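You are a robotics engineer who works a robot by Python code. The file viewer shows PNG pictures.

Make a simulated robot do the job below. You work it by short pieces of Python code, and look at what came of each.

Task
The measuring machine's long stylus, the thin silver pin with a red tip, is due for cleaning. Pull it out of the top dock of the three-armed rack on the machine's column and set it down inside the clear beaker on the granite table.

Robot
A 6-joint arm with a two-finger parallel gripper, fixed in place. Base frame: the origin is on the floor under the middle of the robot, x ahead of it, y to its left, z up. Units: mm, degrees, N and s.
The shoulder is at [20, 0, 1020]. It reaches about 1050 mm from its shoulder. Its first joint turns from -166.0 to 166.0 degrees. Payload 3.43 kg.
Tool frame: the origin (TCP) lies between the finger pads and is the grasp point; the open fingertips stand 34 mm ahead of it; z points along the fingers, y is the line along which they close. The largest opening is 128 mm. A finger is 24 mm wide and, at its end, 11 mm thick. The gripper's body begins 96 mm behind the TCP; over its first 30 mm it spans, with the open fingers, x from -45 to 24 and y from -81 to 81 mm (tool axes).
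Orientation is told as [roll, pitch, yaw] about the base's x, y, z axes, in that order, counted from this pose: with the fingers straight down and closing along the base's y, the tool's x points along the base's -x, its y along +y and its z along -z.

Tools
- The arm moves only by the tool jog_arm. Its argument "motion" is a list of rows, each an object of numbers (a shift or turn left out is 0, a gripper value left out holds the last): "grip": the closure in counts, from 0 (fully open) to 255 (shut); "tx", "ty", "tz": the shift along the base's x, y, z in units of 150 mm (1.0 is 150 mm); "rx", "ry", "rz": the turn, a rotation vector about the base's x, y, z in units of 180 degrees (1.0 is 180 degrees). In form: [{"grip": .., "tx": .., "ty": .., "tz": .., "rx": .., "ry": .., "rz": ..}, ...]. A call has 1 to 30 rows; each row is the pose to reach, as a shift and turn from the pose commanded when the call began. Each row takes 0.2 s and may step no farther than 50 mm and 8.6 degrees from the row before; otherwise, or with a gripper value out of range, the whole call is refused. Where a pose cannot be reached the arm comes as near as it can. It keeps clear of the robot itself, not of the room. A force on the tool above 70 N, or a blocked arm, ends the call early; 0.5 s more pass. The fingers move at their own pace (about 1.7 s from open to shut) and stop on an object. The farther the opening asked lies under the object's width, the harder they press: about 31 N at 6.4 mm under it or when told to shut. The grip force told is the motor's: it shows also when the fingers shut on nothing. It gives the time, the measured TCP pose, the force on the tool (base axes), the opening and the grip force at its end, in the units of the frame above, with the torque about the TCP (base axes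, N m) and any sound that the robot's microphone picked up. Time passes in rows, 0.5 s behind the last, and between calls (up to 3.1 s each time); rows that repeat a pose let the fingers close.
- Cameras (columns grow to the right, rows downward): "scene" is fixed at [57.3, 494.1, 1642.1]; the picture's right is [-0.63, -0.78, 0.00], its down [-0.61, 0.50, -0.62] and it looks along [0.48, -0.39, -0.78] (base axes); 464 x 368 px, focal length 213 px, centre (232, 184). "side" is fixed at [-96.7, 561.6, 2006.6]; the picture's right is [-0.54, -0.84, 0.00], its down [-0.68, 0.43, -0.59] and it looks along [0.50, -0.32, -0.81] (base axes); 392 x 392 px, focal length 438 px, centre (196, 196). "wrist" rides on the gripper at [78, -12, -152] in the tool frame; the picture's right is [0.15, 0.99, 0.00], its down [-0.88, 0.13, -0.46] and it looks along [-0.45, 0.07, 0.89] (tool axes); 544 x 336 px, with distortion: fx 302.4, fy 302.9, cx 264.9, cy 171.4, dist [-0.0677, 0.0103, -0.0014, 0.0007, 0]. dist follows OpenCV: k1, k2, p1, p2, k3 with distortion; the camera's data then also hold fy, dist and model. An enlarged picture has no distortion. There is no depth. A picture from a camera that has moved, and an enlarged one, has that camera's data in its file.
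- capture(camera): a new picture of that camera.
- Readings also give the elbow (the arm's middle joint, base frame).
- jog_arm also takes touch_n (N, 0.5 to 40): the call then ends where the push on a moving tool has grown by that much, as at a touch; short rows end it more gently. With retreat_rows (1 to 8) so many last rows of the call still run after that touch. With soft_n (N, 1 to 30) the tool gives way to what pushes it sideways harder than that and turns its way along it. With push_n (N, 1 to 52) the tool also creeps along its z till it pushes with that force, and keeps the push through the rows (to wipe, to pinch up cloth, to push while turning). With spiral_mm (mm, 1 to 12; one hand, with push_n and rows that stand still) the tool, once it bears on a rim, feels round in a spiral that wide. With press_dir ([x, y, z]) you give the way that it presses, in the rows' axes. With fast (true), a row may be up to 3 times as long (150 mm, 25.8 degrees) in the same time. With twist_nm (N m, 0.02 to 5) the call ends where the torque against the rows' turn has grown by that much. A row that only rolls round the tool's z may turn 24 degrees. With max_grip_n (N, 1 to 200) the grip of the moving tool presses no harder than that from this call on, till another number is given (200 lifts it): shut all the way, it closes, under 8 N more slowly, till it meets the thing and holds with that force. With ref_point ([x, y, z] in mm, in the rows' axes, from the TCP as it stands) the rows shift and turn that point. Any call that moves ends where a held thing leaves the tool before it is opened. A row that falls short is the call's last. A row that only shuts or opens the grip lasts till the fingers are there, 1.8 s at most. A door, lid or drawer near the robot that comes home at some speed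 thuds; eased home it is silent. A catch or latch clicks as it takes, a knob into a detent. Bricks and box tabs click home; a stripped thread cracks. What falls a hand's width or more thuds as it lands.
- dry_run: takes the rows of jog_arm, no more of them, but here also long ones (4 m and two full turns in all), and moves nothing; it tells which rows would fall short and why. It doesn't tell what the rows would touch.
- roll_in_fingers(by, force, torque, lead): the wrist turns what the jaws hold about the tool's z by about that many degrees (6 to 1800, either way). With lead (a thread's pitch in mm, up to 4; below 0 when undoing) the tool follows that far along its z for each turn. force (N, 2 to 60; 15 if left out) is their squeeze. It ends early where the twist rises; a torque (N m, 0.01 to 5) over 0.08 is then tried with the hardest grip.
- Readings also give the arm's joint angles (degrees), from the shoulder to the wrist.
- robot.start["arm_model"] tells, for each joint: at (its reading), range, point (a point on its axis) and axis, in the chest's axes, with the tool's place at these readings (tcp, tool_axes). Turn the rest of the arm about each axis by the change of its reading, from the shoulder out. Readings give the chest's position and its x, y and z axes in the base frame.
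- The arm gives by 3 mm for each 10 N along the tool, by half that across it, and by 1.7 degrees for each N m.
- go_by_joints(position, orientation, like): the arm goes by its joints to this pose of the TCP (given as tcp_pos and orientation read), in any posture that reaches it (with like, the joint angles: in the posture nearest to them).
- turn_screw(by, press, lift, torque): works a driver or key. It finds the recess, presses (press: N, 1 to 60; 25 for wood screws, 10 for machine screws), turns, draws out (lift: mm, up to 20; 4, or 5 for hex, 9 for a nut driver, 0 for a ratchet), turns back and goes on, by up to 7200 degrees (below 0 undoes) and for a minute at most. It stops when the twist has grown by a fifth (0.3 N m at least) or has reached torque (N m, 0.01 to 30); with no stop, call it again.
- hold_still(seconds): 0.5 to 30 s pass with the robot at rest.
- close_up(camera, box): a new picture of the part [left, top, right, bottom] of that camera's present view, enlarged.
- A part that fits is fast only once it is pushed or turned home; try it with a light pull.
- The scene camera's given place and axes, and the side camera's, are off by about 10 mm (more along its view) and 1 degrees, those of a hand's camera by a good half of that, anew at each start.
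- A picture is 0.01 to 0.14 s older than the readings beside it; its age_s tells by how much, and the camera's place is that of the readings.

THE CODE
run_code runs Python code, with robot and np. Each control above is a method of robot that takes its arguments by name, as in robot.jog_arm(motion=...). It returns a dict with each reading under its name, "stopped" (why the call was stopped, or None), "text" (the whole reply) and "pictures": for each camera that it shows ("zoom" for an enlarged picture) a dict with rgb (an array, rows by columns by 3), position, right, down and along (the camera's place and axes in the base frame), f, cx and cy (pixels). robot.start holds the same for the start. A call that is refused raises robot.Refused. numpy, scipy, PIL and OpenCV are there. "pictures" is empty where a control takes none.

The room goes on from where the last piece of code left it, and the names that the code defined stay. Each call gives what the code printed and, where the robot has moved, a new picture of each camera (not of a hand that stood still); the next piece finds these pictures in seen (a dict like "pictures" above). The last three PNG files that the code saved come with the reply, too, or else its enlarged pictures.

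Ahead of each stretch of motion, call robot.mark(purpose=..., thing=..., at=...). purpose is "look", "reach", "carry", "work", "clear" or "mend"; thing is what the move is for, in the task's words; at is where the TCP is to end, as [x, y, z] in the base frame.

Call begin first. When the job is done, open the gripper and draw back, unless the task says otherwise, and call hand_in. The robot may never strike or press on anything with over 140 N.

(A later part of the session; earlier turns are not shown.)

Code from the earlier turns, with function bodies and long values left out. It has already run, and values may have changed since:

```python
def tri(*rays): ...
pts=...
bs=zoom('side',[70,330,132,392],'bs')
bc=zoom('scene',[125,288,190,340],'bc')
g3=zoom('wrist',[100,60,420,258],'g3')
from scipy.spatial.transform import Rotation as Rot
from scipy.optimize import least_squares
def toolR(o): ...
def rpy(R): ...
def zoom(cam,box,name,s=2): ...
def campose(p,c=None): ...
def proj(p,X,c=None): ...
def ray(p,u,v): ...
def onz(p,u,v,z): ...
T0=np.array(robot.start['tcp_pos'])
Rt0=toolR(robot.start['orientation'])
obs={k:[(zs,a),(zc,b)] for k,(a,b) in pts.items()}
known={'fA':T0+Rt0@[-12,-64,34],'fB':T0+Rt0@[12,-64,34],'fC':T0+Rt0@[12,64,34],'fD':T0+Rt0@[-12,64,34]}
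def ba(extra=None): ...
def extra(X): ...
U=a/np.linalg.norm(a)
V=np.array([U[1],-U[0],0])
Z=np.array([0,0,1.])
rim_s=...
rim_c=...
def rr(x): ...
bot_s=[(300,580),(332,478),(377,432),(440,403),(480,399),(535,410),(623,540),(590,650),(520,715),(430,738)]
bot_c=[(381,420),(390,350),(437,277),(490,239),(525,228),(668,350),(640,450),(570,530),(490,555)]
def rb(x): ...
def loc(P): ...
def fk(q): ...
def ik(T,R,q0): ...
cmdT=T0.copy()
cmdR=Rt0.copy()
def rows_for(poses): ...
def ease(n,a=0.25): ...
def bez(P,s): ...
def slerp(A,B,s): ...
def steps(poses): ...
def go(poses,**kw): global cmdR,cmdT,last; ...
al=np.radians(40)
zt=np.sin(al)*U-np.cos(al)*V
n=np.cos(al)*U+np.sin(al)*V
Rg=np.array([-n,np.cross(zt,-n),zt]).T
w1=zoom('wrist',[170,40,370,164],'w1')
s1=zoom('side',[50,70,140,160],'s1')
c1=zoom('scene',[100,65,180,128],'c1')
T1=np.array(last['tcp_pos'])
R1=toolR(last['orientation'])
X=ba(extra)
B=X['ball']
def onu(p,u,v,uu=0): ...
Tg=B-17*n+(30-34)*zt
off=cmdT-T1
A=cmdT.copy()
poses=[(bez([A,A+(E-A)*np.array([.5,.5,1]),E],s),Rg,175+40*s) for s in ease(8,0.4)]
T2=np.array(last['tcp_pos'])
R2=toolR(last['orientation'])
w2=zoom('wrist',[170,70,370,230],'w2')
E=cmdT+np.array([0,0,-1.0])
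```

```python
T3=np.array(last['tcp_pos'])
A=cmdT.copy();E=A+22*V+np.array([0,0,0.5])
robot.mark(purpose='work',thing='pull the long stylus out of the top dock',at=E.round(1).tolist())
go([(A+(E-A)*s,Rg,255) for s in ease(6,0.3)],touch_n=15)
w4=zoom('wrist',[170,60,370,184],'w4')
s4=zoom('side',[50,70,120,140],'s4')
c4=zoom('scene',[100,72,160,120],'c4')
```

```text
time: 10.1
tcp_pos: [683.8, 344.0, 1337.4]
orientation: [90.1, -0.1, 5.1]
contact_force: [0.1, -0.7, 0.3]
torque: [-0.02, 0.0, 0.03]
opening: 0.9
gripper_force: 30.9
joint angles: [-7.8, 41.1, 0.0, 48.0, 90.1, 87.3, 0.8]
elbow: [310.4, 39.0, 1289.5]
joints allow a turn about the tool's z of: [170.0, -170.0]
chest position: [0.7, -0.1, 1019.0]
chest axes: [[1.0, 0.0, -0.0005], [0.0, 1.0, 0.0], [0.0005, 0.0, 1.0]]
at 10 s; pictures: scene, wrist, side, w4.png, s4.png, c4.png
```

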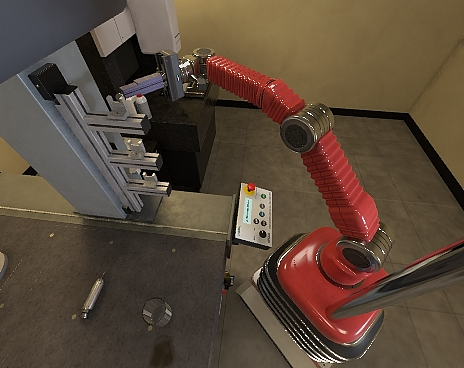

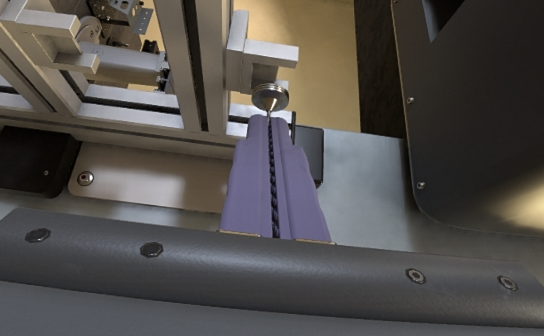

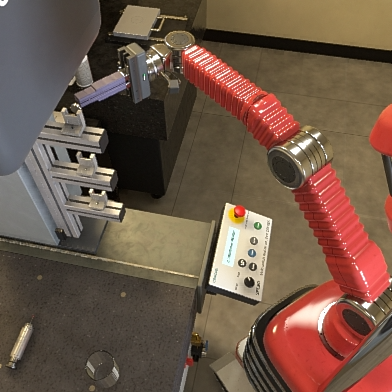

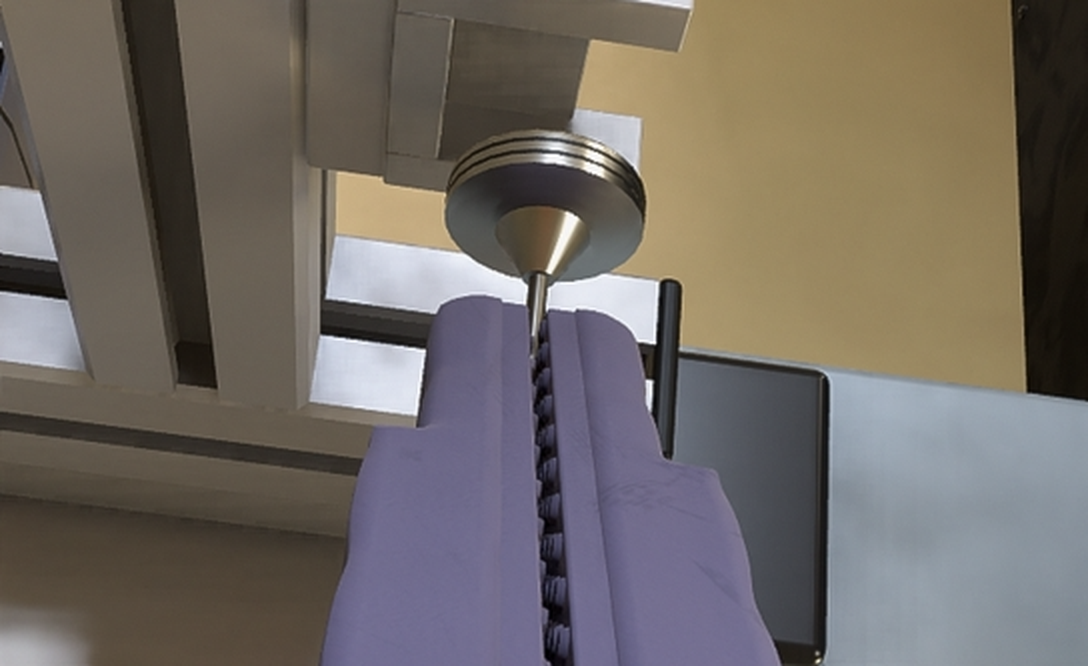

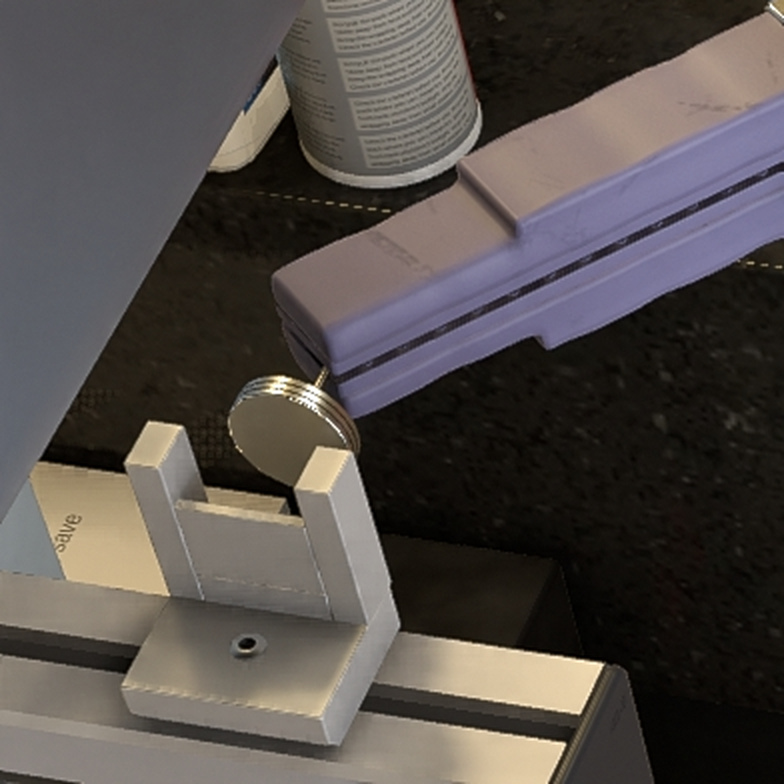

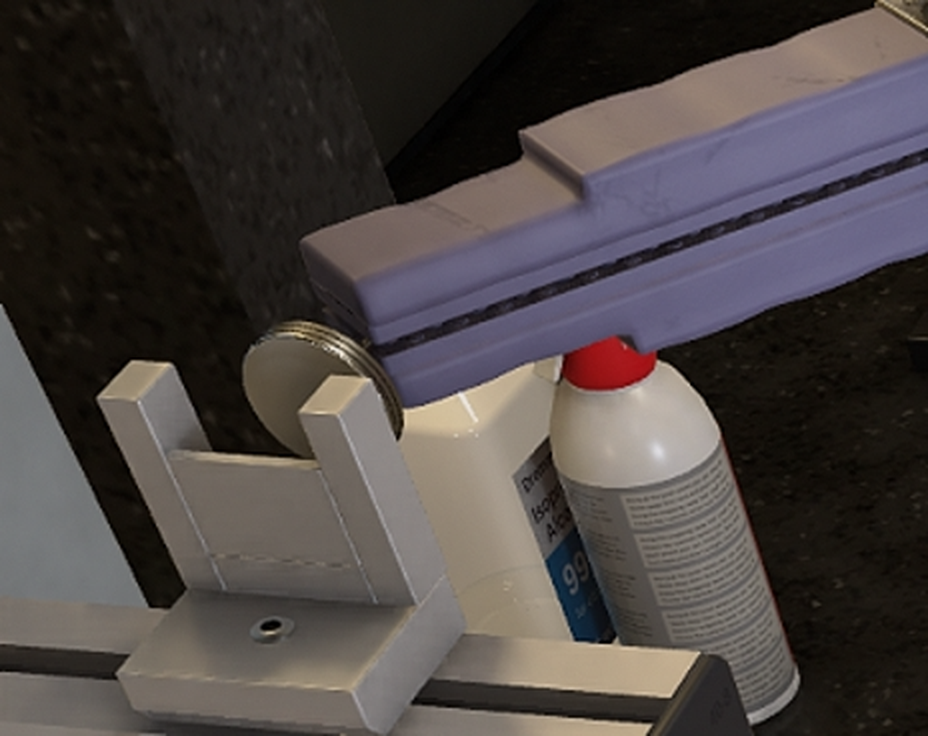

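```python
T4=np.array(last['tcp_pos']);R4=toolR(last['orientation'])
def ontool(p,u,v,T,R,ax,val):
    o,d=ray(p,u,v);o=R.T@(o-T);d=R.T@d;return o+d*(val-o[ax])/d[ax]
for uv in [(372,428),(718,470),(325,660),(775,660),(432,330),(638,345)]: print('finger',ontool(w4,*uv,T4,R4,0,11))
for uv in [(539,273),(445,205),(645,228)]: print('stylus',ontool(w4,*uv,T4,R4,0,-16.9+np.sin(al)*(48 if uv[0]==539 else 54.6)))
s=least_squares(rr,[280,600,900,40]);s2_=least_squares(rb,[280,600,800,40]);print(s.x,s2_.x)
BK=s.x[:2].copy();zrim=s.x[2]
be=np.radians(15);az=np.radians(300);H=np.array([np.cos(az),np.sin(az),0])
xb=np.cos(be)*H-np.sin(be)*Z;zb=-np.sin(be)*H-np.cos(be)*Z
Rb=np.array([xb,np.cross(zb,xb),zb]).T
Tb=np.r_[BK,zrim+60.4+25]-1.5*H
print(rpy(Rb),Tb,np.degrees(Rot.from_matrix(Rb@cmdR.T).magnitude()))
A=cmdT.copy()
ctrl=[A,A-270*U+40*V-20*Z,Tb+230*Z-130*U+60*V,Tb]
poses=[(bez(ctrl,s),slerp(cmdR,Rb,s),255) for s in ease(30,0.2)]
print(steps(poses))
boxes={'rack':([-70,-95,950],[200,-50,1353]),'cover':([-85,-420,1490],[400,0,2200]),'column':([90,-130,790],[400,150,1500])}
def bd(P,b):
    L=loc(P);return np.linalg.norm(np.maximum(0,np.maximum(np.array(b[0])-L,L-np.array(b[1]))))
tp=[(22,0,51,14),(0,0,20,20),(0,0,-20,20),(0,0,-60,22),(-10,55,-125,55),(-10,-55,-125,55),(85,-12,-160,50),(0,0,-251,70)]
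q=np.array(last['joint angles'])
for T,R,g in poses:
    q,c=ik(T,R,q);P=fk(q)[2]
    sp=[(T+R@np.array(t[:3]),t[3]) for t in tp]+[(P[3]+(P[5]-P[3])*k,70) for k in np.linspace(0,1,6)]
    print(T,q,round(c,1),{k:round(min(bd(p,b)-r for p,r in sp)) for k,b in boxes.items()})
print(robot.dry_run(motion=rows_for(poses))['text'])
```

```text
finger [ 11.  -16.6 -12.8]
finger [ 11.   16.3 -12. ]
finger [ 11.  -16.7 -55.9]
finger [ 11.   16.4 -47.9]
finger [ 11.  -12.2  17.5]
finger [11.  11.1 22.1]
stylus [14.  -0.4 35. ]
stylus [ 18.2 -12.5  43.8]
stylus [18.2 12.5 46.4]
[290.3 601.3 890.2  34.6] [289.2 601.  799.   33.5]
[ -0. -15. 120.] [289.6 602.6 975.6] 125.88174997085541
(np.float64(31.830440960334776), np.float64(4.905509926000102))
[ 682.   341.5 1337.9] [-7.6 40.8 -0.  48.8 89.8 87.9 -0. ] 0.0 {'rack': -2, 'cover': 97, 'column': 77}
[ 674.6  332.3 1336.9] [-6.9 40.  -0.  49.9 89.1 89.7 -1.7] 0.0 {'rack': -1, 'cover': 99, 'column': 89}
[ 662.6  319.2 1335.1] [-6.  38.8 -0.  51.5 88.  92.4 -4.3] 0.0 {'rack': -1, 'cover': 101, 'column': 107}
[ 646.3  304.8 1332.2] [-5.  37.2  0.  53.7 86.4 95.6 -7.8] 0.0 {'rack': -2, 'cover': 105, 'column': 129}
[ 626.8  291.6 1328.1] [ -4.2  35.2  -0.   56.3  84.3  98.8 -12.1] 0.0 {'rack': 3, 'cover': 109, 'column': 153}
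[ 605.3  281.6 1323. ] [ -3.7  33.1   0.   59.3  81.8 101.6 -16.8] 0.0 {'rack': 26, 'cover': 112, 'column': 176}
[ 583.1  275.6 1316.9] [ -3.6  30.8   0.   62.4  79.  103.8 -21.8] 0.0 {'rack': 42, 'cover': 116, 'column': 197}
[ 560.6  273.3 1310. ] [ -4.   28.4   0.   65.6  76.  105.3 -26.8] 0.0 {'rack': 56, 'cover': 119, 'column': 215}
[ 538.   274.6 1302.1] [ -4.8  26.    0.   68.8  72.9 106.1 -31.8] 0.0 {'rack': 71, 'cover': 123, 'column': 226}
[ 515.3  279.1 1293.3] [ -6.   23.6  -0.   72.1  69.7 106.2 -36.6] 0.0 {'rack': 85, 'cover': 128, 'column': 232}
[ 492.8  286.6 1283.7] [ -7.6  21.2   0.   75.4  66.5 105.7 -41.2] 0.0 {'rack': 96, 'cover': 136, 'column': 235}
[ 470.6  296.9 1273.1] [ -9.6  18.9  -0.   78.5  63.5 104.6 -45.5] 0.0 {'rack': 101, 'cover': 145, 'column': 237}
[ 448.9  309.5 1261.5] [-12.1  16.8  -0.   81.4  60.5 102.8 -49.4] 0.0 {'rack': 89, 'cover': 153, 'column': 236}
[ 427.9  324.3 1249.1] [-14.9  14.8   0.   84.1  57.6 100.6 -52.9] 0.0 {'rack': 78, 'cover': 148, 'column': 234}
[ 407.7  341.  1235.7] [-18.2  13.2   0.   86.5  54.9  97.9 -55.8] 0.0 {'rack': 71, 'cover': 139, 'column': 231}
[ 388.4  359.4 1221.3] [-21.7  12.    0.   88.6  52.3  94.9 -58.3] 0.0 {'rack': 66, 'cover': 134, 'column': 226}
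[ 370.2  379.  1205.9] [-25.5  11.1  -0.   90.2  49.7  91.6 -60.3] 0.0 {'rack': 61, 'cover': 131, 'column': 220}
[ 353.4  399.7 1189.6] [-29.5  10.8  -0.   91.5  47.1  88.  -61.9] 0.0 {'rack': 62, 'cover': 128, 'column': 213}
[ 338.   421.2 1172.3] [-33.6  10.9  -0.   92.3  44.4  84.4 -63. ] 0.0 {'rack': 71, 'cover': 126, 'column': 207}
[ 324.1  443.3 1154.1] [-37.7  11.6   0.   92.6  41.7  80.8 -63.9] 0.0 {'rack': 83, 'cover': 126, 'column': 205}
[ 312.1  465.5 1134.8] [-41.7  12.7  -0.   92.5  38.8  77.4 -64.5] 0.0 {'rack': 90, 'cover': 127, 'column': 207}
[ 302.   487.8 1114.5] [-45.5  14.4   0.   92.   35.8  74.  -64.8] 0.0 {'rack': 104, 'cover': 131, 'column': 211}
[ 293.9  509.7 1093.2] [-49.   16.5  -0.   91.   32.5  71.  -65. ] 0.0 {'rack': 122, 'cover': 137, 'column': 218}
[ 288.1  531.1 1070.8] [-52.2  19.    0.   89.7  29.2  68.1 -65.1] 0.0 {'rack': 143, 'cover': 145, 'column': 227}
[ 284.7  551.4 1047.6] [-55.1  21.8   0.   88.1  25.6  65.6 -65.2] 0.0 {'rack': 161, 'cover': 157, 'column': 237}
[ 283.9  569.4 1025.1] [-57.4  24.6  -0.   86.4  22.3  63.5 -65.3] 0.0 {'rack': 170, 'cover': 170, 'column': 247}
[ 284.9  583.9 1005.1] [-59.1  27.2  -0.   84.8  19.3  61.8 -65.4] 0.0 {'rack': 178, 'cover': 183, 'column': 250}
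[287.  594.3 989.2] [-60.2  29.3   0.   83.5  16.9  60.5 -65.6] 0.0 {'rack': 183, 'cover': 195, 'column': 248}
[288.8 600.6 979.1] [-60.9  30.6  -0.   82.7  15.4  59.8 -65.7] 0.0 {'rack': 187, 'cover': 202, 'column': 246}
[289.6 602.6 975.6] [-61.1  31.1  -0.   82.4  14.9  59.5 -65.7] 0.0 {'rack': 188, 'cover': 204, 'column': 246}
every row is in reach
at 10 s; pictures: scene, wrist, side
```

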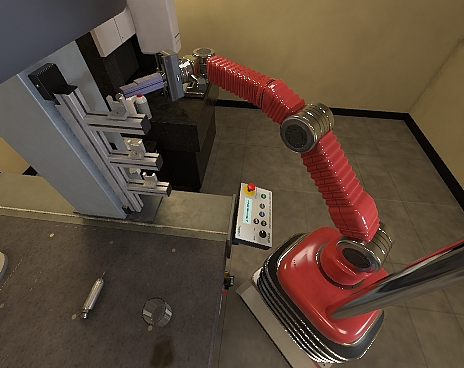

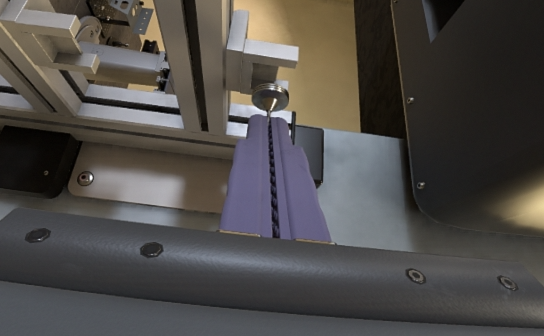

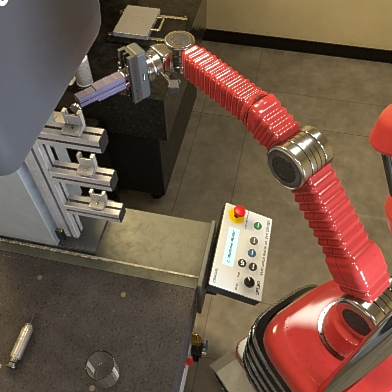

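```python
be=np.radians(13)
xb=np.cos(be)*H-np.sin(be)*Z;zb=-np.sin(be)*H-np.cos(be)*Z
Rb=np.array([xb,np.cross(zb,xb),zb]).T
Tb=np.r_[BK,zrim+60.4+25]-2.5*H
ctrl=[A,A-260*U+115*V-10*Z,Tb+230*Z-140*U+40*V,Tb]
poses=[(bez(ctrl,s),slerp(cmdR,Rb,s**1.15),255) for s in ease(28,0.2)]
print(steps(poses))
q=np.array(last['joint angles'])
for T,R,g in poses:
    q,c=ik(T,R,q);P=fk(q)[2]
    sp=[(T+R@np.array(t[:3]),t[3]) for t in tp]+[(P[3]+(P[5]-P[3])*k,70) for k in np.linspace(0,1,6)]
    print(T,q,round(c,1),{k:round(min(bd(p,b)-r for p,r in sp)) for k,b in boxes.items()})
print(robot.dry_run(motion=rows_for(poses))['text'])
```

```text
(np.float64(36.80714844454649), np.float64(5.9576114506897))
[ 682.7  340.3 1338. ] [-7.5 40.7 -0.  49.  89.9 87.8  0.1] 0.0 {'rack': -1, 'cover': 98, 'column': 77}
[ 677.1  327.7 1337.4] [-6.5 39.9 -0.  50.2 89.4 89.6 -1.2] 0.0 {'rack': 4, 'cover': 103, 'column': 90}
[ 667.4  310.  1335.9] [-5.2 38.8 -0.  51.7 88.5 92.4 -3.4] 0.0 {'rack': 9, 'cover': 110, 'column': 110}
[ 653.4  291.2 1333.3] [-3.7 37.4  0.  53.6 87.1 95.7 -6.5] 0.0 {'rack': 12, 'cover': 118, 'column': 134}
[ 635.6  274.8 1329.3] [ -2.6  35.7   0.   56.   85.2  99.1 -10.4] 0.0 {'rack': 18, 'cover': 125, 'column': 159}
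[ 615.2  263.2 1323.9] [ -1.9  33.7   0.   58.8  82.8 102.1 -14.9] 0.0 {'rack': 35, 'cover': 130, 'column': 182}
[ 593.2  256.8 1317.4] [ -1.7  31.5   0.   61.9  80.1 104.4 -19.8] 0.0 {'rack': 54, 'cover': 133, 'column': 203}
[ 570.   255.4 1309.8] [ -2.1  29.    0.   65.4  77.  106.  -24.9] 0.0 {'rack': 66, 'cover': 134, 'column': 221}
[ 545.8  258.5 1300.9] [ -3.   26.5  -0.   69.   73.8 106.8 -30.2] 0.0 {'rack': 77, 'cover': 136, 'column': 236}
[ 521.1  265.6 1291. ] [ -4.4  23.8  -0.   72.7  70.4 106.8 -35.4] 0.0 {'rack': 90, 'cover': 138, 'column': 241}
[ 496.   276.4 1279.8] [ -6.4  21.2  -0.   76.4  67.  106.  -40.5] 0.0 {'rack': 101, 'cover': 143, 'column': 243}
[ 471.   290.5 1267.5] [ -8.8  18.6   0.   80.   63.7 104.5 -45.1] 0.0 {'rack': 109, 'cover': 151, 'column': 243}
[ 446.2  307.5 1254. ] [-11.9  16.3   0.   83.3  60.5 102.3 -49.2] 0.0 {'rack': 93, 'cover': 160, 'column': 241}
[ 422.   326.9 1239.4] [-15.4  14.3  -0.   86.3  57.5  99.5 -52.8] 0.0 {'rack': 80, 'cover': 154, 'column': 237}
[ 398.8  348.4 1223.6] [-19.4  12.6  -0.   88.8  54.5  96.1 -55.8] 0.0 {'rack': 72, 'cover': 143, 'column': 232}
[ 376.7  371.5 1206.7] [-23.8  11.5  -0.   90.8  51.6  92.4 -58.2] 0.0 {'rack': 64, 'cover': 138, 'column': 224}
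[ 356.1  395.9 1188.7] [-28.4  10.9  -0.   92.2  48.6  88.5 -60. ] 0.0 {'rack': 62, 'cover': 134, 'column': 216}
[ 337.4  421.1 1169.4] [-33.2  11.    0.   93.   45.6  84.4 -61.3] 0.0 {'rack': 71, 'cover': 131, 'column': 209}
[ 320.8  446.7 1149.1] [-38.   11.8  -0.   93.2  42.3  80.4 -62.1] 0.0 {'rack': 83, 'cover': 130, 'column': 207}
[ 306.6  472.3 1127.6] [-42.7  13.3  -0.   92.8  38.8  76.6 -62.6] 0.0 {'rack': 93, 'cover': 131, 'column': 209}
[ 295.1  497.6 1105. ] [-47.   15.3   0.   91.8  35.1  73.1 -62.9] 0.0 {'rack': 111, 'cover': 134, 'column': 215}
[ 286.7  522.1 1081.2] [-51.   17.9   0.   90.3  31.   69.9 -63. ] 0.0 {'rack': 135, 'cover': 141, 'column': 225}
[ 281.5  545.3 1056.4] [-54.5  20.9  -0.   88.3  26.7  67.2 -63. ] 0.0 {'rack': 161, 'cover': 151, 'column': 236}
[ 280.1  566.  1031.6] [-57.4  24.2   0.   86.2  22.4  64.9 -63.1] 0.0 {'rack': 173, 'cover': 164, 'column': 248}
[ 281.7  582.6 1009.2] [-59.5  27.2  -0.   84.1  18.4  63.2 -63.2] 0.0 {'rack': 182, 'cover': 178, 'column': 254}
[284.9 594.3 991.2] [-60.8  29.6   0.   82.5  15.3  61.9 -63.4] 0.0 {'rack': 188, 'cover': 191, 'column': 251}
[287.9 601.2 979.6] [-61.6  31.1  -0.   81.4  13.3  61.2 -63.6] 0.0 {'rack': 192, 'cover': 200, 'column': 249}
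[289.1 603.5 975.6] [-61.8  31.7   0.   81.1  12.6  60.9 -63.7] 0.0 {'rack': 193, 'cover': 202, 'column': 248}
every row is in reach
at 10 s; pictures: scene, wrist, side
```

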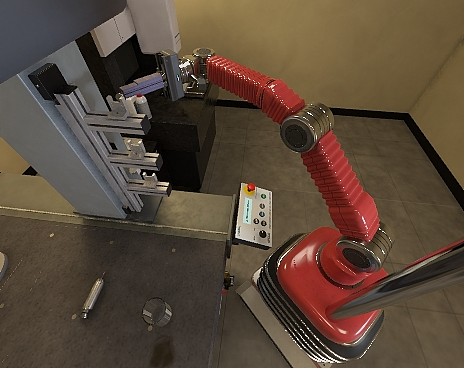

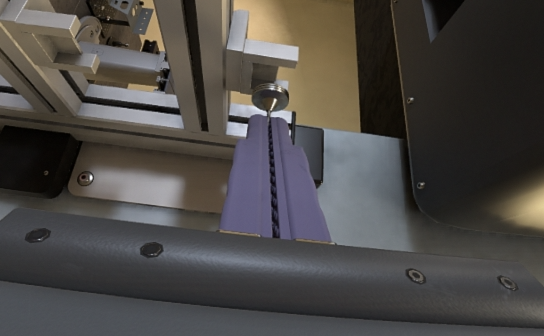

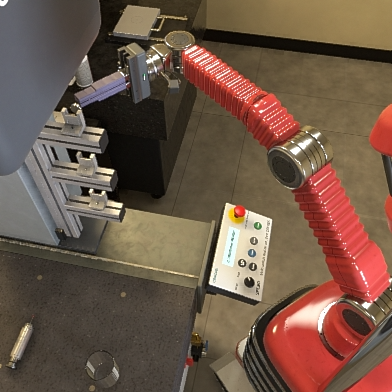

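```python
robot.mark(purpose='carry',thing='long stylus into the clear beaker',at=[round(Tb[0],1),round(Tb[1],1),860.0])
go(poses)
T5=np.array(last['tcp_pos']);R5=toolR(last['orientation'])
w5=zoom('wrist',[165,10,385,146],'w5')
s5=zoom('side',[52,312,132,392],'s5')
c5=zoom('scene',[110,275,200,346],'c5')
```

```text
time: 16.0
tcp_pos: [290.1, 603.3, 976.5]
orientation: [0.0, -13.0, 119.9]
contact_force: [-0.1, -0.3, 0.8]
torque: [0.02, 0.03, -0.01]
opening: 0.9
gripper_force: 31.4
joint angles: [-61.8, 31.6, 0.0, 80.8, 12.6, 61.2, -63.6]
elbow: [137.6, 217.0, 1339.2]
joints allow a turn about the tool's z of: [230.0, -110.0]
chest position: [0.5, -0.0, 1019.0]
chest axes: [[1.0, 0.0, -0.0003], [0.0, 1.0, -0.0001], [0.0003, 0.0001, 1.0]]
at 16 s; pictures: scene, wrist, side, w5.png, s5.png, c5.png
```

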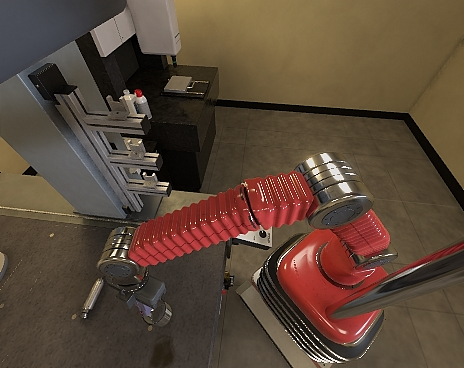

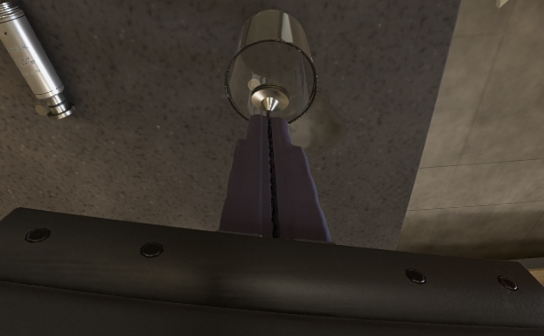

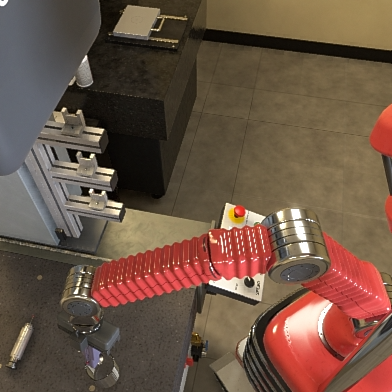

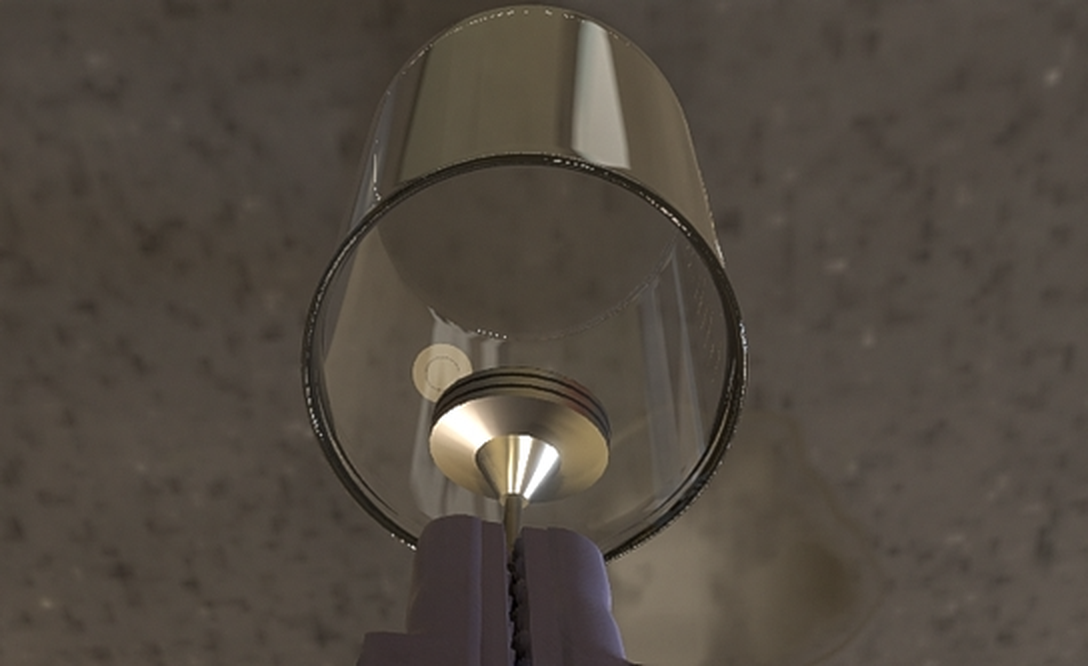

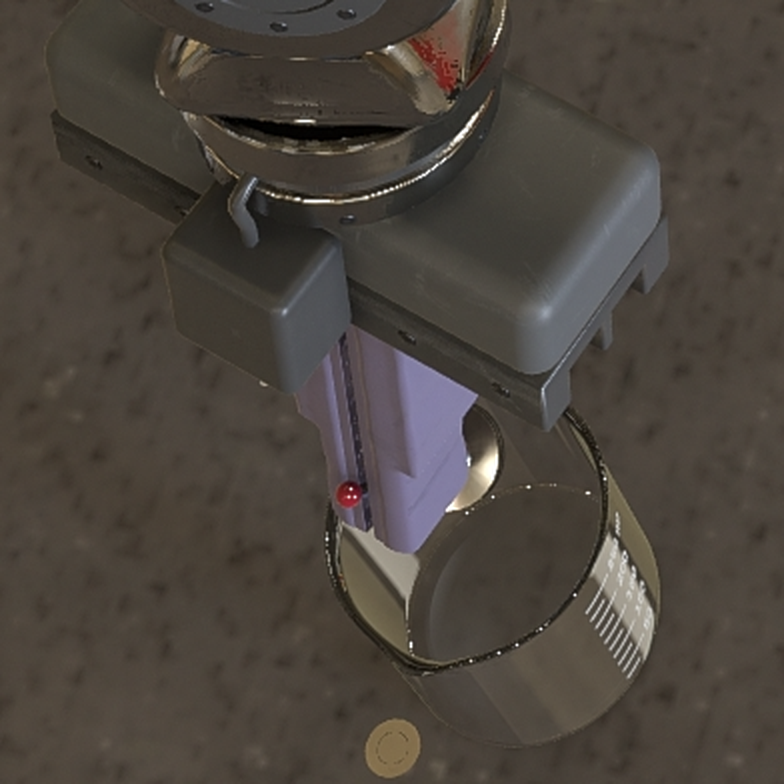

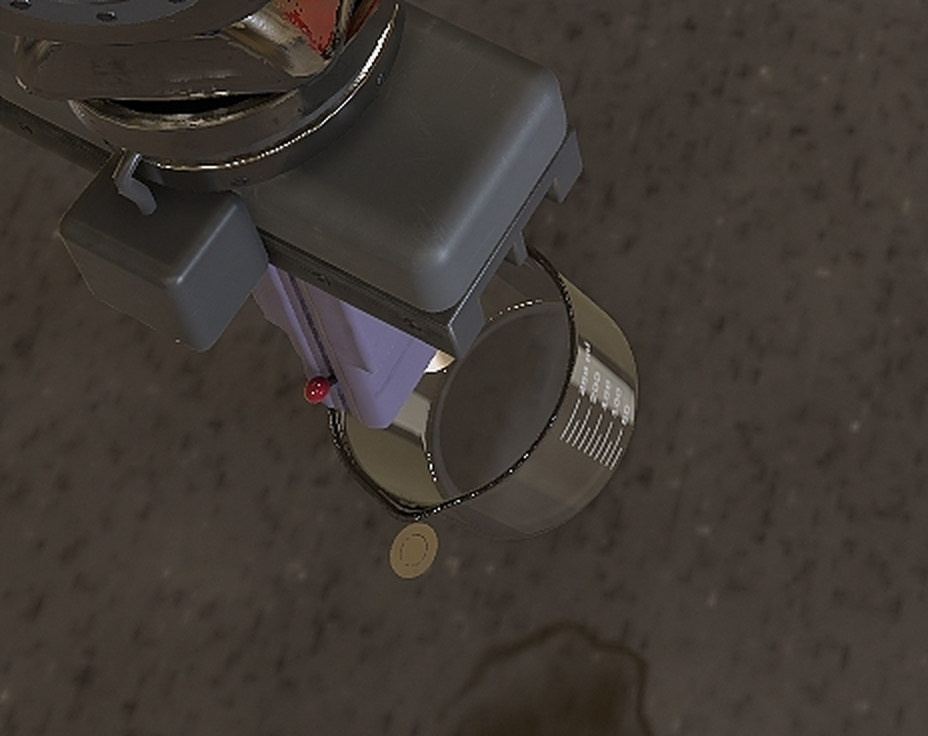

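```python
obs['insert'].append((w5,(442.5,374)))
obs['ball5']=[(s5,(348.5,493.5)),(c5,(316,390))];known['ball5']=T5+R5@[-16.6,0,4.6]
print('pred',proj(s5,known['ball5']),proj(c5,known['ball5']),proj(w5,X['insert']))
import io,contextlib
buf=io.StringIO()
with contextlib.redirect_stdout(buf): X=ba(extra)
print('\n'.join(l for l in buf.getvalue().split('\n') if l.split(' ')[0] in('cost','side','scene','wrist','insert','ball5','ball','spout')))
rim_w=[(309,370),(322,290),(375,212),(440,173),(530,159),(610,176),(680,223),(725,285),(741,360),(728,430),(690,495),(630,545),(320,435),(360,500),(400,535)]
def rr(x): return [np.linalg.norm(onz(p,*uv,x[2])[:2]-x[:2])-x[3] for p,L in ((bs,rim_s),(bc,rim_c),(w5,rim_w)) for uv in L]
s=least_squares(rr,[280,600,900,40]);print('rim',s.x,np.array(s.fun))
bot_w=[(530,6),(450,22),(400,65),(620,32),(670,90),(480,334),(440,318),(600,320),(650,285)]
def rb(x): return [np.linalg.norm(onz(p,*uv,x[2])[:2]-x[:2])-x[3] for p,L in ((bs,bot_s),(bc,bot_c),(w5,bot_w)) for uv in L]
sb=least_squares(rb,[280,600,800,40]);print('bot',sb.x,np.array(sb.fun))
print('inner',[round(float(np.linalg.norm(onz(w5,*uv,s.x[2]-1)[:2]-s.x[:2])),1) for uv in [(320,370),(730,360)]])
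print('stylus',ontool(w5,514,496,T5,R5,0,14))
```

```text
pred [349.3 488.9] [315.7 383.4] [429.5 372.2]
cost 34.12419323466661 249
side [3.04, -1.85, 8.01, 0.02, -0.2, 0.46]
scene [0.94, 1.74, 11.55, 0.95, -0.25, -1.28]
wrist [-1.13, 8.35, 3.73, -0.75, 0.03, 0.16]
ball [ 685.2  365.8 1336.7] [0.4 0.4 0.3]
insert [278.4 645.3 801.1] [0.4 0.6 1.7]
spout [260.3 625.3 901. ] [1.1 0.6 3.2]
ball5 [280.8 617.9 975.5] [0.6 0.4 0.7]
rim [288.9 599.9 895.2  34.3] [-0.1 -0.4  0.4  0.4 -0.3  0.1 -0.6 -0.1  0.1  0.1 -0.1  0.3 -0.6 -0.7
  1.1  0.7 -0.4  0.1  0.7  0.7  0.6  0.2 -0.  -0.  -0.4 -0.2  0.1  0.
 -0.3 -0.3 -0.4 -0.2 -0.3 -0.5 -0.3  0.2 -0.   0.1  0.4]
bot [289.  600.  800.9  33.5] [-0.6  0.2  0.3  0.1 -0.1 -0.1  0.1 -0.3 -0.4  0.  -1.5 -0.3 -0.3 -0.2
 -0.3  0.7 -0.2  0.1  0.1 -0.3  0.7  0.9 -0.1 -0.4  0.7  1.4 -0.4  0.3]
inner [32.3, 32.4]
stylus [14.   1.7 38.9]
at 16 s; pictures: none, as the robot has not moved
```

```python
for nm,p,T,R in (('g3',g3,T0,Rt0),('w1',w1,T1,R1),('w2',w2,T2,R2),('w4',w4,T4,R4),('w5',w5,T5,R5)):
    print(nm,R.T@(p['position']-T),np.round(R.T@p['along'],4).tolist(),np.round(R.T@p['right'],4).tolist(),p['f'],p['cx'],p['cy'])
r=robot.capture(camera='wrist');print(r['text'],r['pictures']['wrist']['position'],w5['position'],seen['wrist']['position'])
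for p,uv in ((w4,(539,273)),(w5,(514,496)),(w4,(372,428)),(w5,(365,633))): print((uv[0]/2-p['cx'])/p['f'],(uv[1]/2-p['cy'])/p['f'])
print(fk(np.array(last['joint angles']))[0],cmdT,T5)
```

```text
g3 [  78.4  -11.7 -151.2] [-0.4513, 0.0662, 0.89] [0.1452, 0.9893, -0.0] 494.8 280.9 187.0
w1 [  79.3  -11.5 -153.6] [-0.4495, 0.0673, 0.8907] [0.147, 0.9891, -0.0005] 797.8 258.2 352.3
w2 [  77.7  -11.8 -152.3] [-0.4502, 0.0665, 0.8904] [0.1458, 0.9893, -0.0002] 622.0 261.3 210.9
w4 [  77.3  -11.7 -151.9] [-0.4516, 0.0661, 0.8898] [0.1448, 0.9896, 0.0] 801.3 258.3 299.1
w5 [  78.5   -9.6 -151. ] [-0.4514, 0.0668, 0.8898] [0.1464, 0.9892, -0.0] 718.4 247.2 393.0
taken [ 353.5  512.3 1106. ] [ 353.5  512.3 1106. ] [ 353.5  512.3 1106. ]
0.01397728690877323 -0.2029202545862973
0.013641425389755027 -0.20183741648106904
-0.09022837888431301 -0.10620242106576816
-0.09006124721603562 -0.10648663697104678
[289.6 603.8 978.3] [289.1 603.5 975.6] [290.1 603.3 976.5]
at 16 s; pictures: none, as the robot has not moved
```

```python
BK=s.x[:2].copy();zrim=s.x[2]
A=cmdT.copy();E=A+np.array([-0.9,-0.4,0]);E[2]=872
robot.mark(purpose='carry',thing='long stylus into the clear beaker',at=[round(E[0],1),round(E[1],1),863.5])
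poses=[(bez([A,A+(E-A)*np.array([1,1,.5]),E],k),Rb,255) for k in ease(10,0.35)]
go(poses)
T6=np.array(last['tcp_pos']);R6=toolR(last['orientation'])
w6=zoom('wrist',[120,50,420,250],'w6')
s6=zoom('side',[62,322,132,392],'s6')
c6=zoom('scene',[120,283,195,342],'c6')
```

```text
time: 18.4
tcp_pos: [288.4, 603.2, 871.7]
orientation: [0.0, -13.1, 119.9]
contact_force: [0.8, -0.2, 0.3]
torque: [-0.01, 0.0, 0.0]
opening: 0.9
gripper_force: 30.8
joint angles: [-61.9, 37.5, 0.0, 87.0, 14.6, 49.5, -66.9]
elbow: [151.6, 242.0, 1311.3]
joints allow a turn about the tool's z of: [240.0, -100.0]
chest position: [0.4, -0.0, 1019.0]
chest axes: [[1.0, 0.0, -0.0002], [0.0, 1.0, -0.0001], [0.0002, 0.0001, 1.0]]
at 18 s; pictures: scene, wrist, side, w6.png, s6.png, c6.png
```

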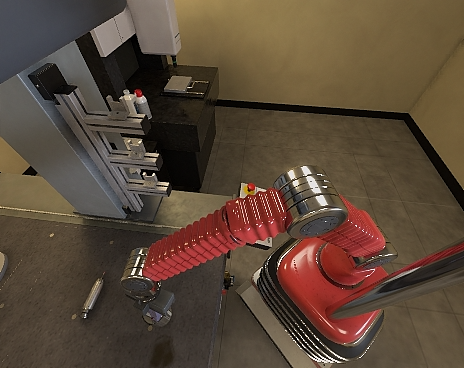

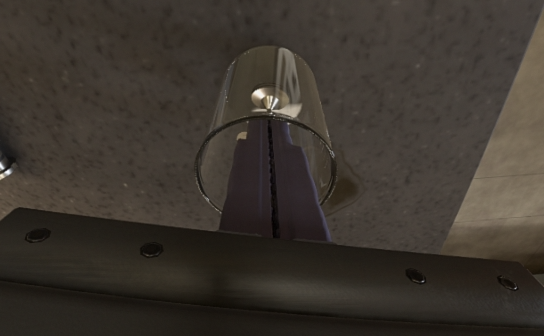

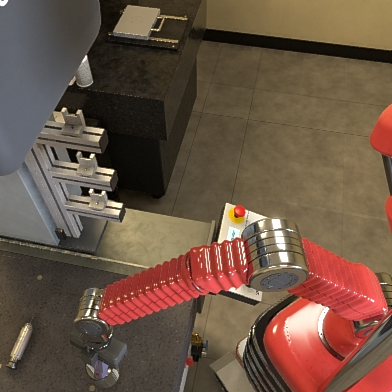

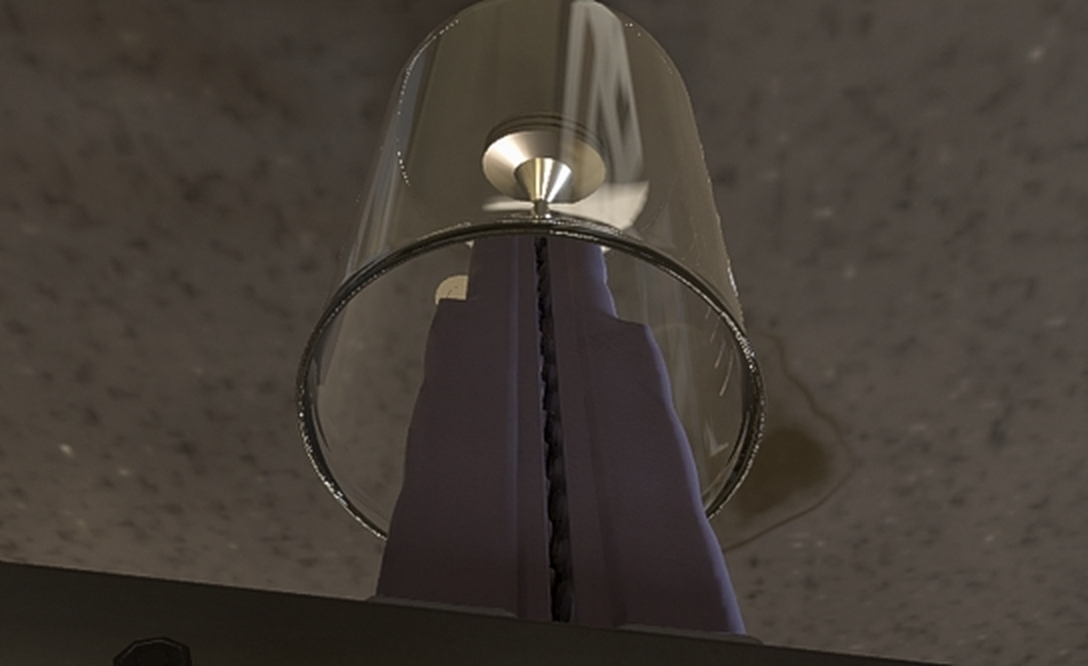

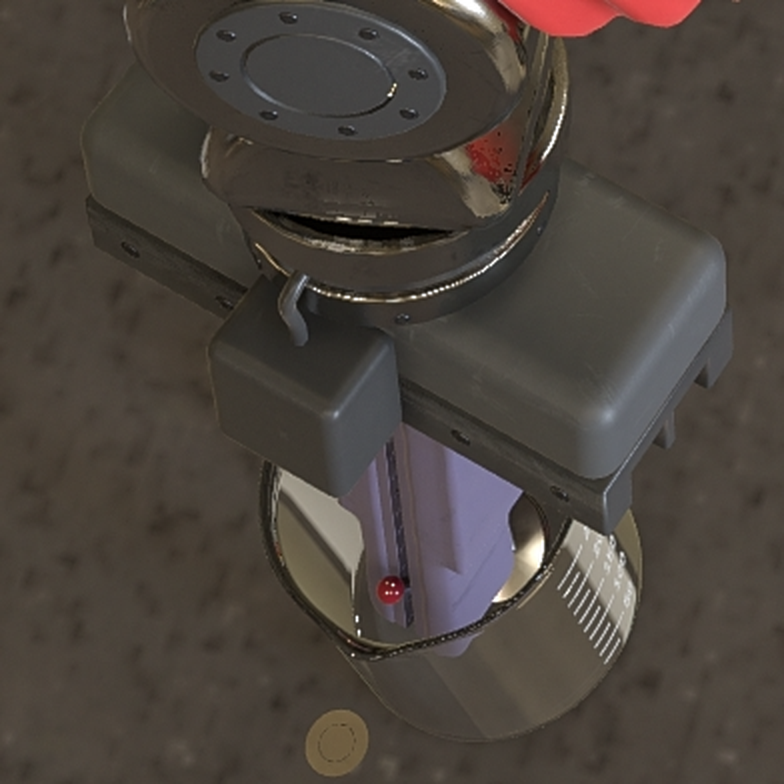

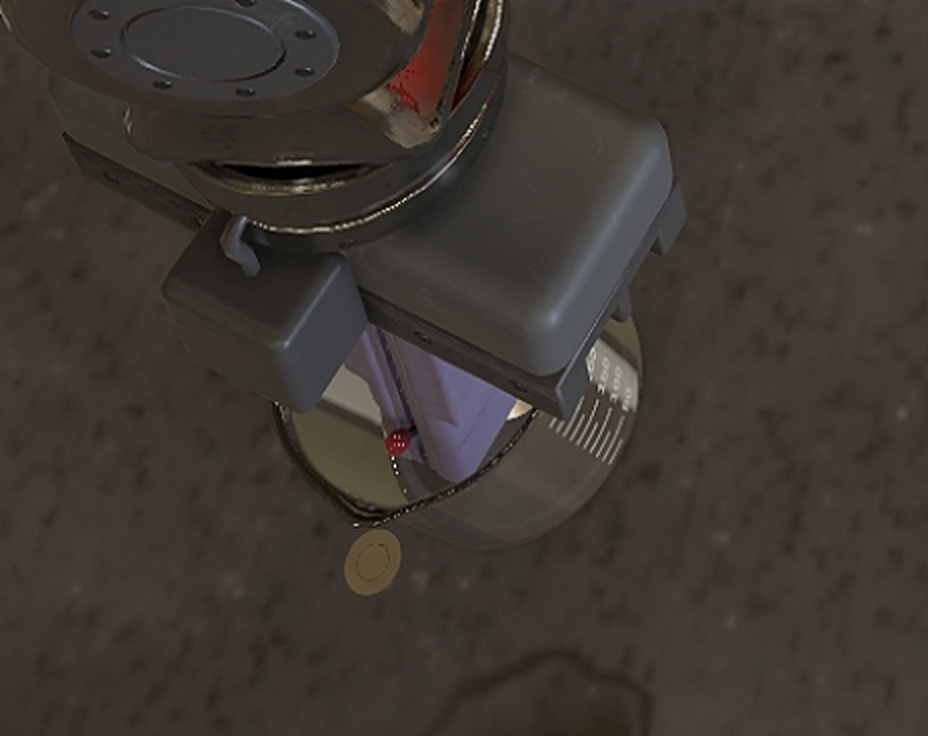

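```python
rim6=[(303,400),(320,330),(370,272),(450,234),(540,223),(620,240),(700,288),(745,345),(759,410),(745,470),(315,465),(350,510)]
s6f=least_squares(lambda x:[np.linalg.norm(onz(w6,*uv,x[2])[:2]-x[:2])-34.2 for uv in rim6],[289,600,895])
Tw=w6['position']-R6@[78.2,-11.7,-152]
d=Tw-s6f.x;print('rim',s6f.x,'tcp rel. rim h,y,z',d@H,d@Rb[:,1],d[2])
A=cmdT.copy()
go([(A-Z*k,Rb,255) for k in [1.5,3,4.2,5.2,6,6.8,7.6,8.4,9.2,10,10.8,11.6,12.4,13.2,14]],touch_n=2)
w7=zoom('wrist',[170,45,370,170],'w7')
s7=zoom('side',[72,340,124,392],'s7')
```

```text
rim [289.5 599.4 895.9] tcp rel. rim h,y,z -3.8089072724964876 0.7112072173021431 -23.765720720597187
time: 21.1
tcp_pos: [289.2, 604.0, 863.6]
orientation: [0.0, -13.1, 119.9]
contact_force: [-0.5, -0.1, 0.0]
torque: [0.0, 0.04, -0.01]
opening: 0.9
gripper_force: 31.1
joint angles: [-61.8, 38.1, 0.0, 87.3, 14.9, 48.5, -67.3]
elbow: [151.7, 244.9, 1310.2]
joints allow a turn about the tool's z of: [240.0, -100.0]
chest position: [0.4, -0.0, 1019.0]
chest axes: [[1.0, 0.0, -0.0002], [0.0, 1.0, -0.0001], [0.0002, 0.0001, 1.0]]
stopped in row 11: the force on the tool changed by as much as was asked; the commanded pose now lies on the row's line, as far along as the tool got
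at 21 s; pictures: scene, wrist, side, w7.png, s7.png
```

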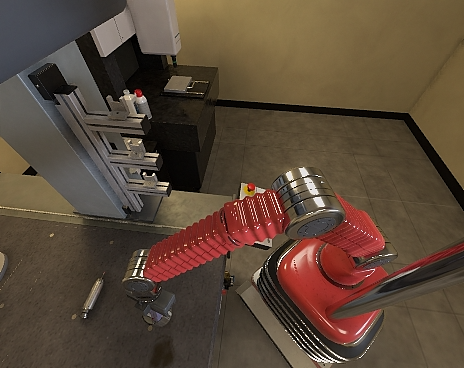

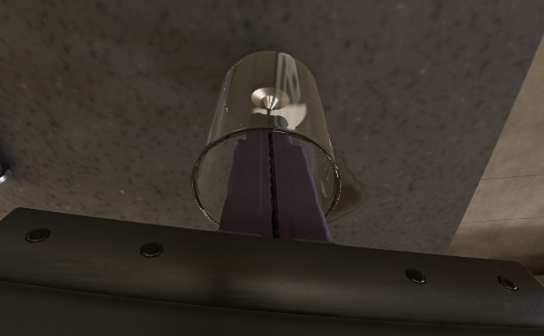

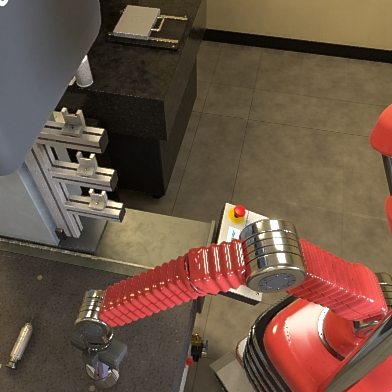

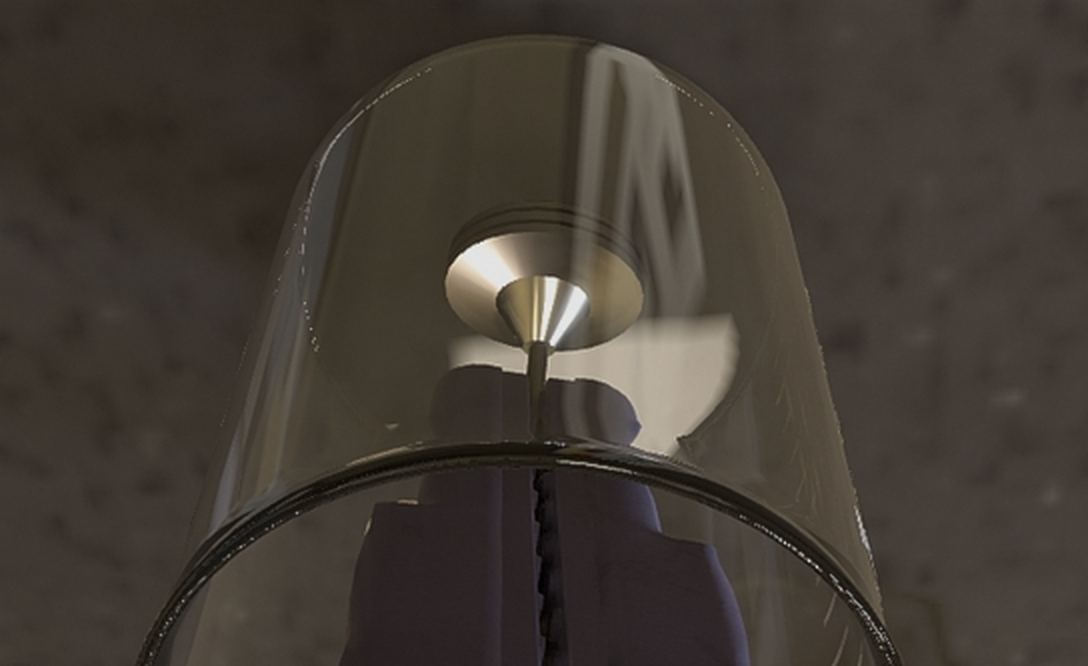

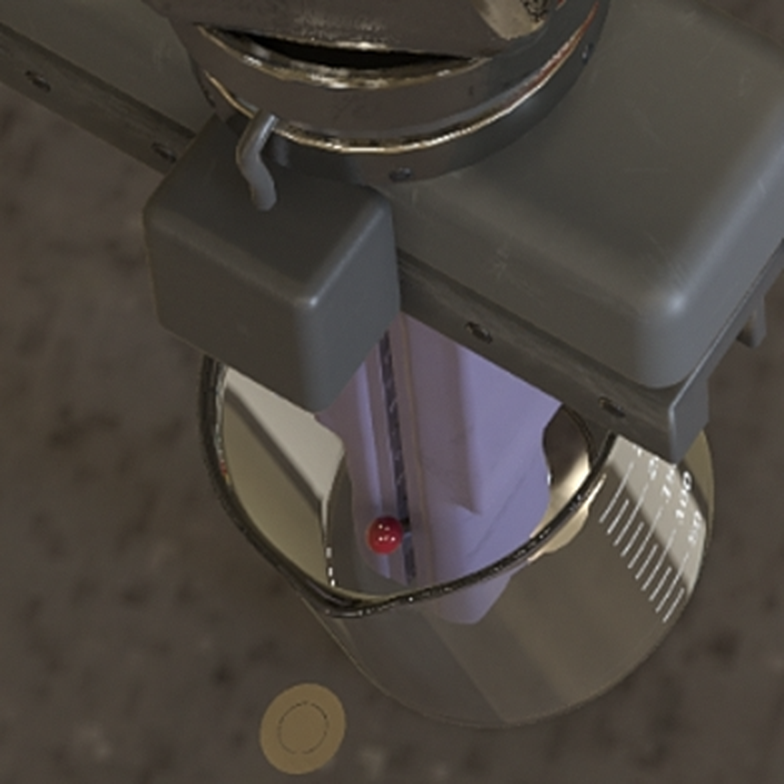

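```python
cmdT=np.array([A[0],A[1],863.6]);cmdR=Rb
robot.mark(purpose='clear',thing='long stylus in the clear beaker',at=(cmdT+150*Z+12*H).round(1).tolist())
go([(cmdT,Rb,230),(cmdT,Rb,230)])
w8=zoom('wrist',[150,45,390,205],'w8')
s8=zoom('side',[72,340,124,392],'s8')
```

```text
time: 22.1
tcp_pos: [287.1, 602.6, 863.5]
orientation: [0.0, -13.1, 119.9]
contact_force: [0.0, 0.1, 0.2]
mean force: [-0.33, 0.19, 0.21]
torque: [0.01, 0.0, 0.0]
opening: 12.8
gripper_force: 0.0
joint angles: [-61.8, 38.0, 0.0, 87.5, 14.9, 48.4, -67.3]
elbow: [151.6, 242.2, 1308.4]
joints allow a turn about the tool's z of: [240.0, -100.0]
chest position: [0.4, -0.0, 1019.0]
chest axes: [[1.0, 0.0, -0.0002], [0.0, 1.0, -0.0001], [0.0002, 0.0001, 1.0]]
at 22 s; pictures: scene, wrist, side, w8.png, s8.png
```

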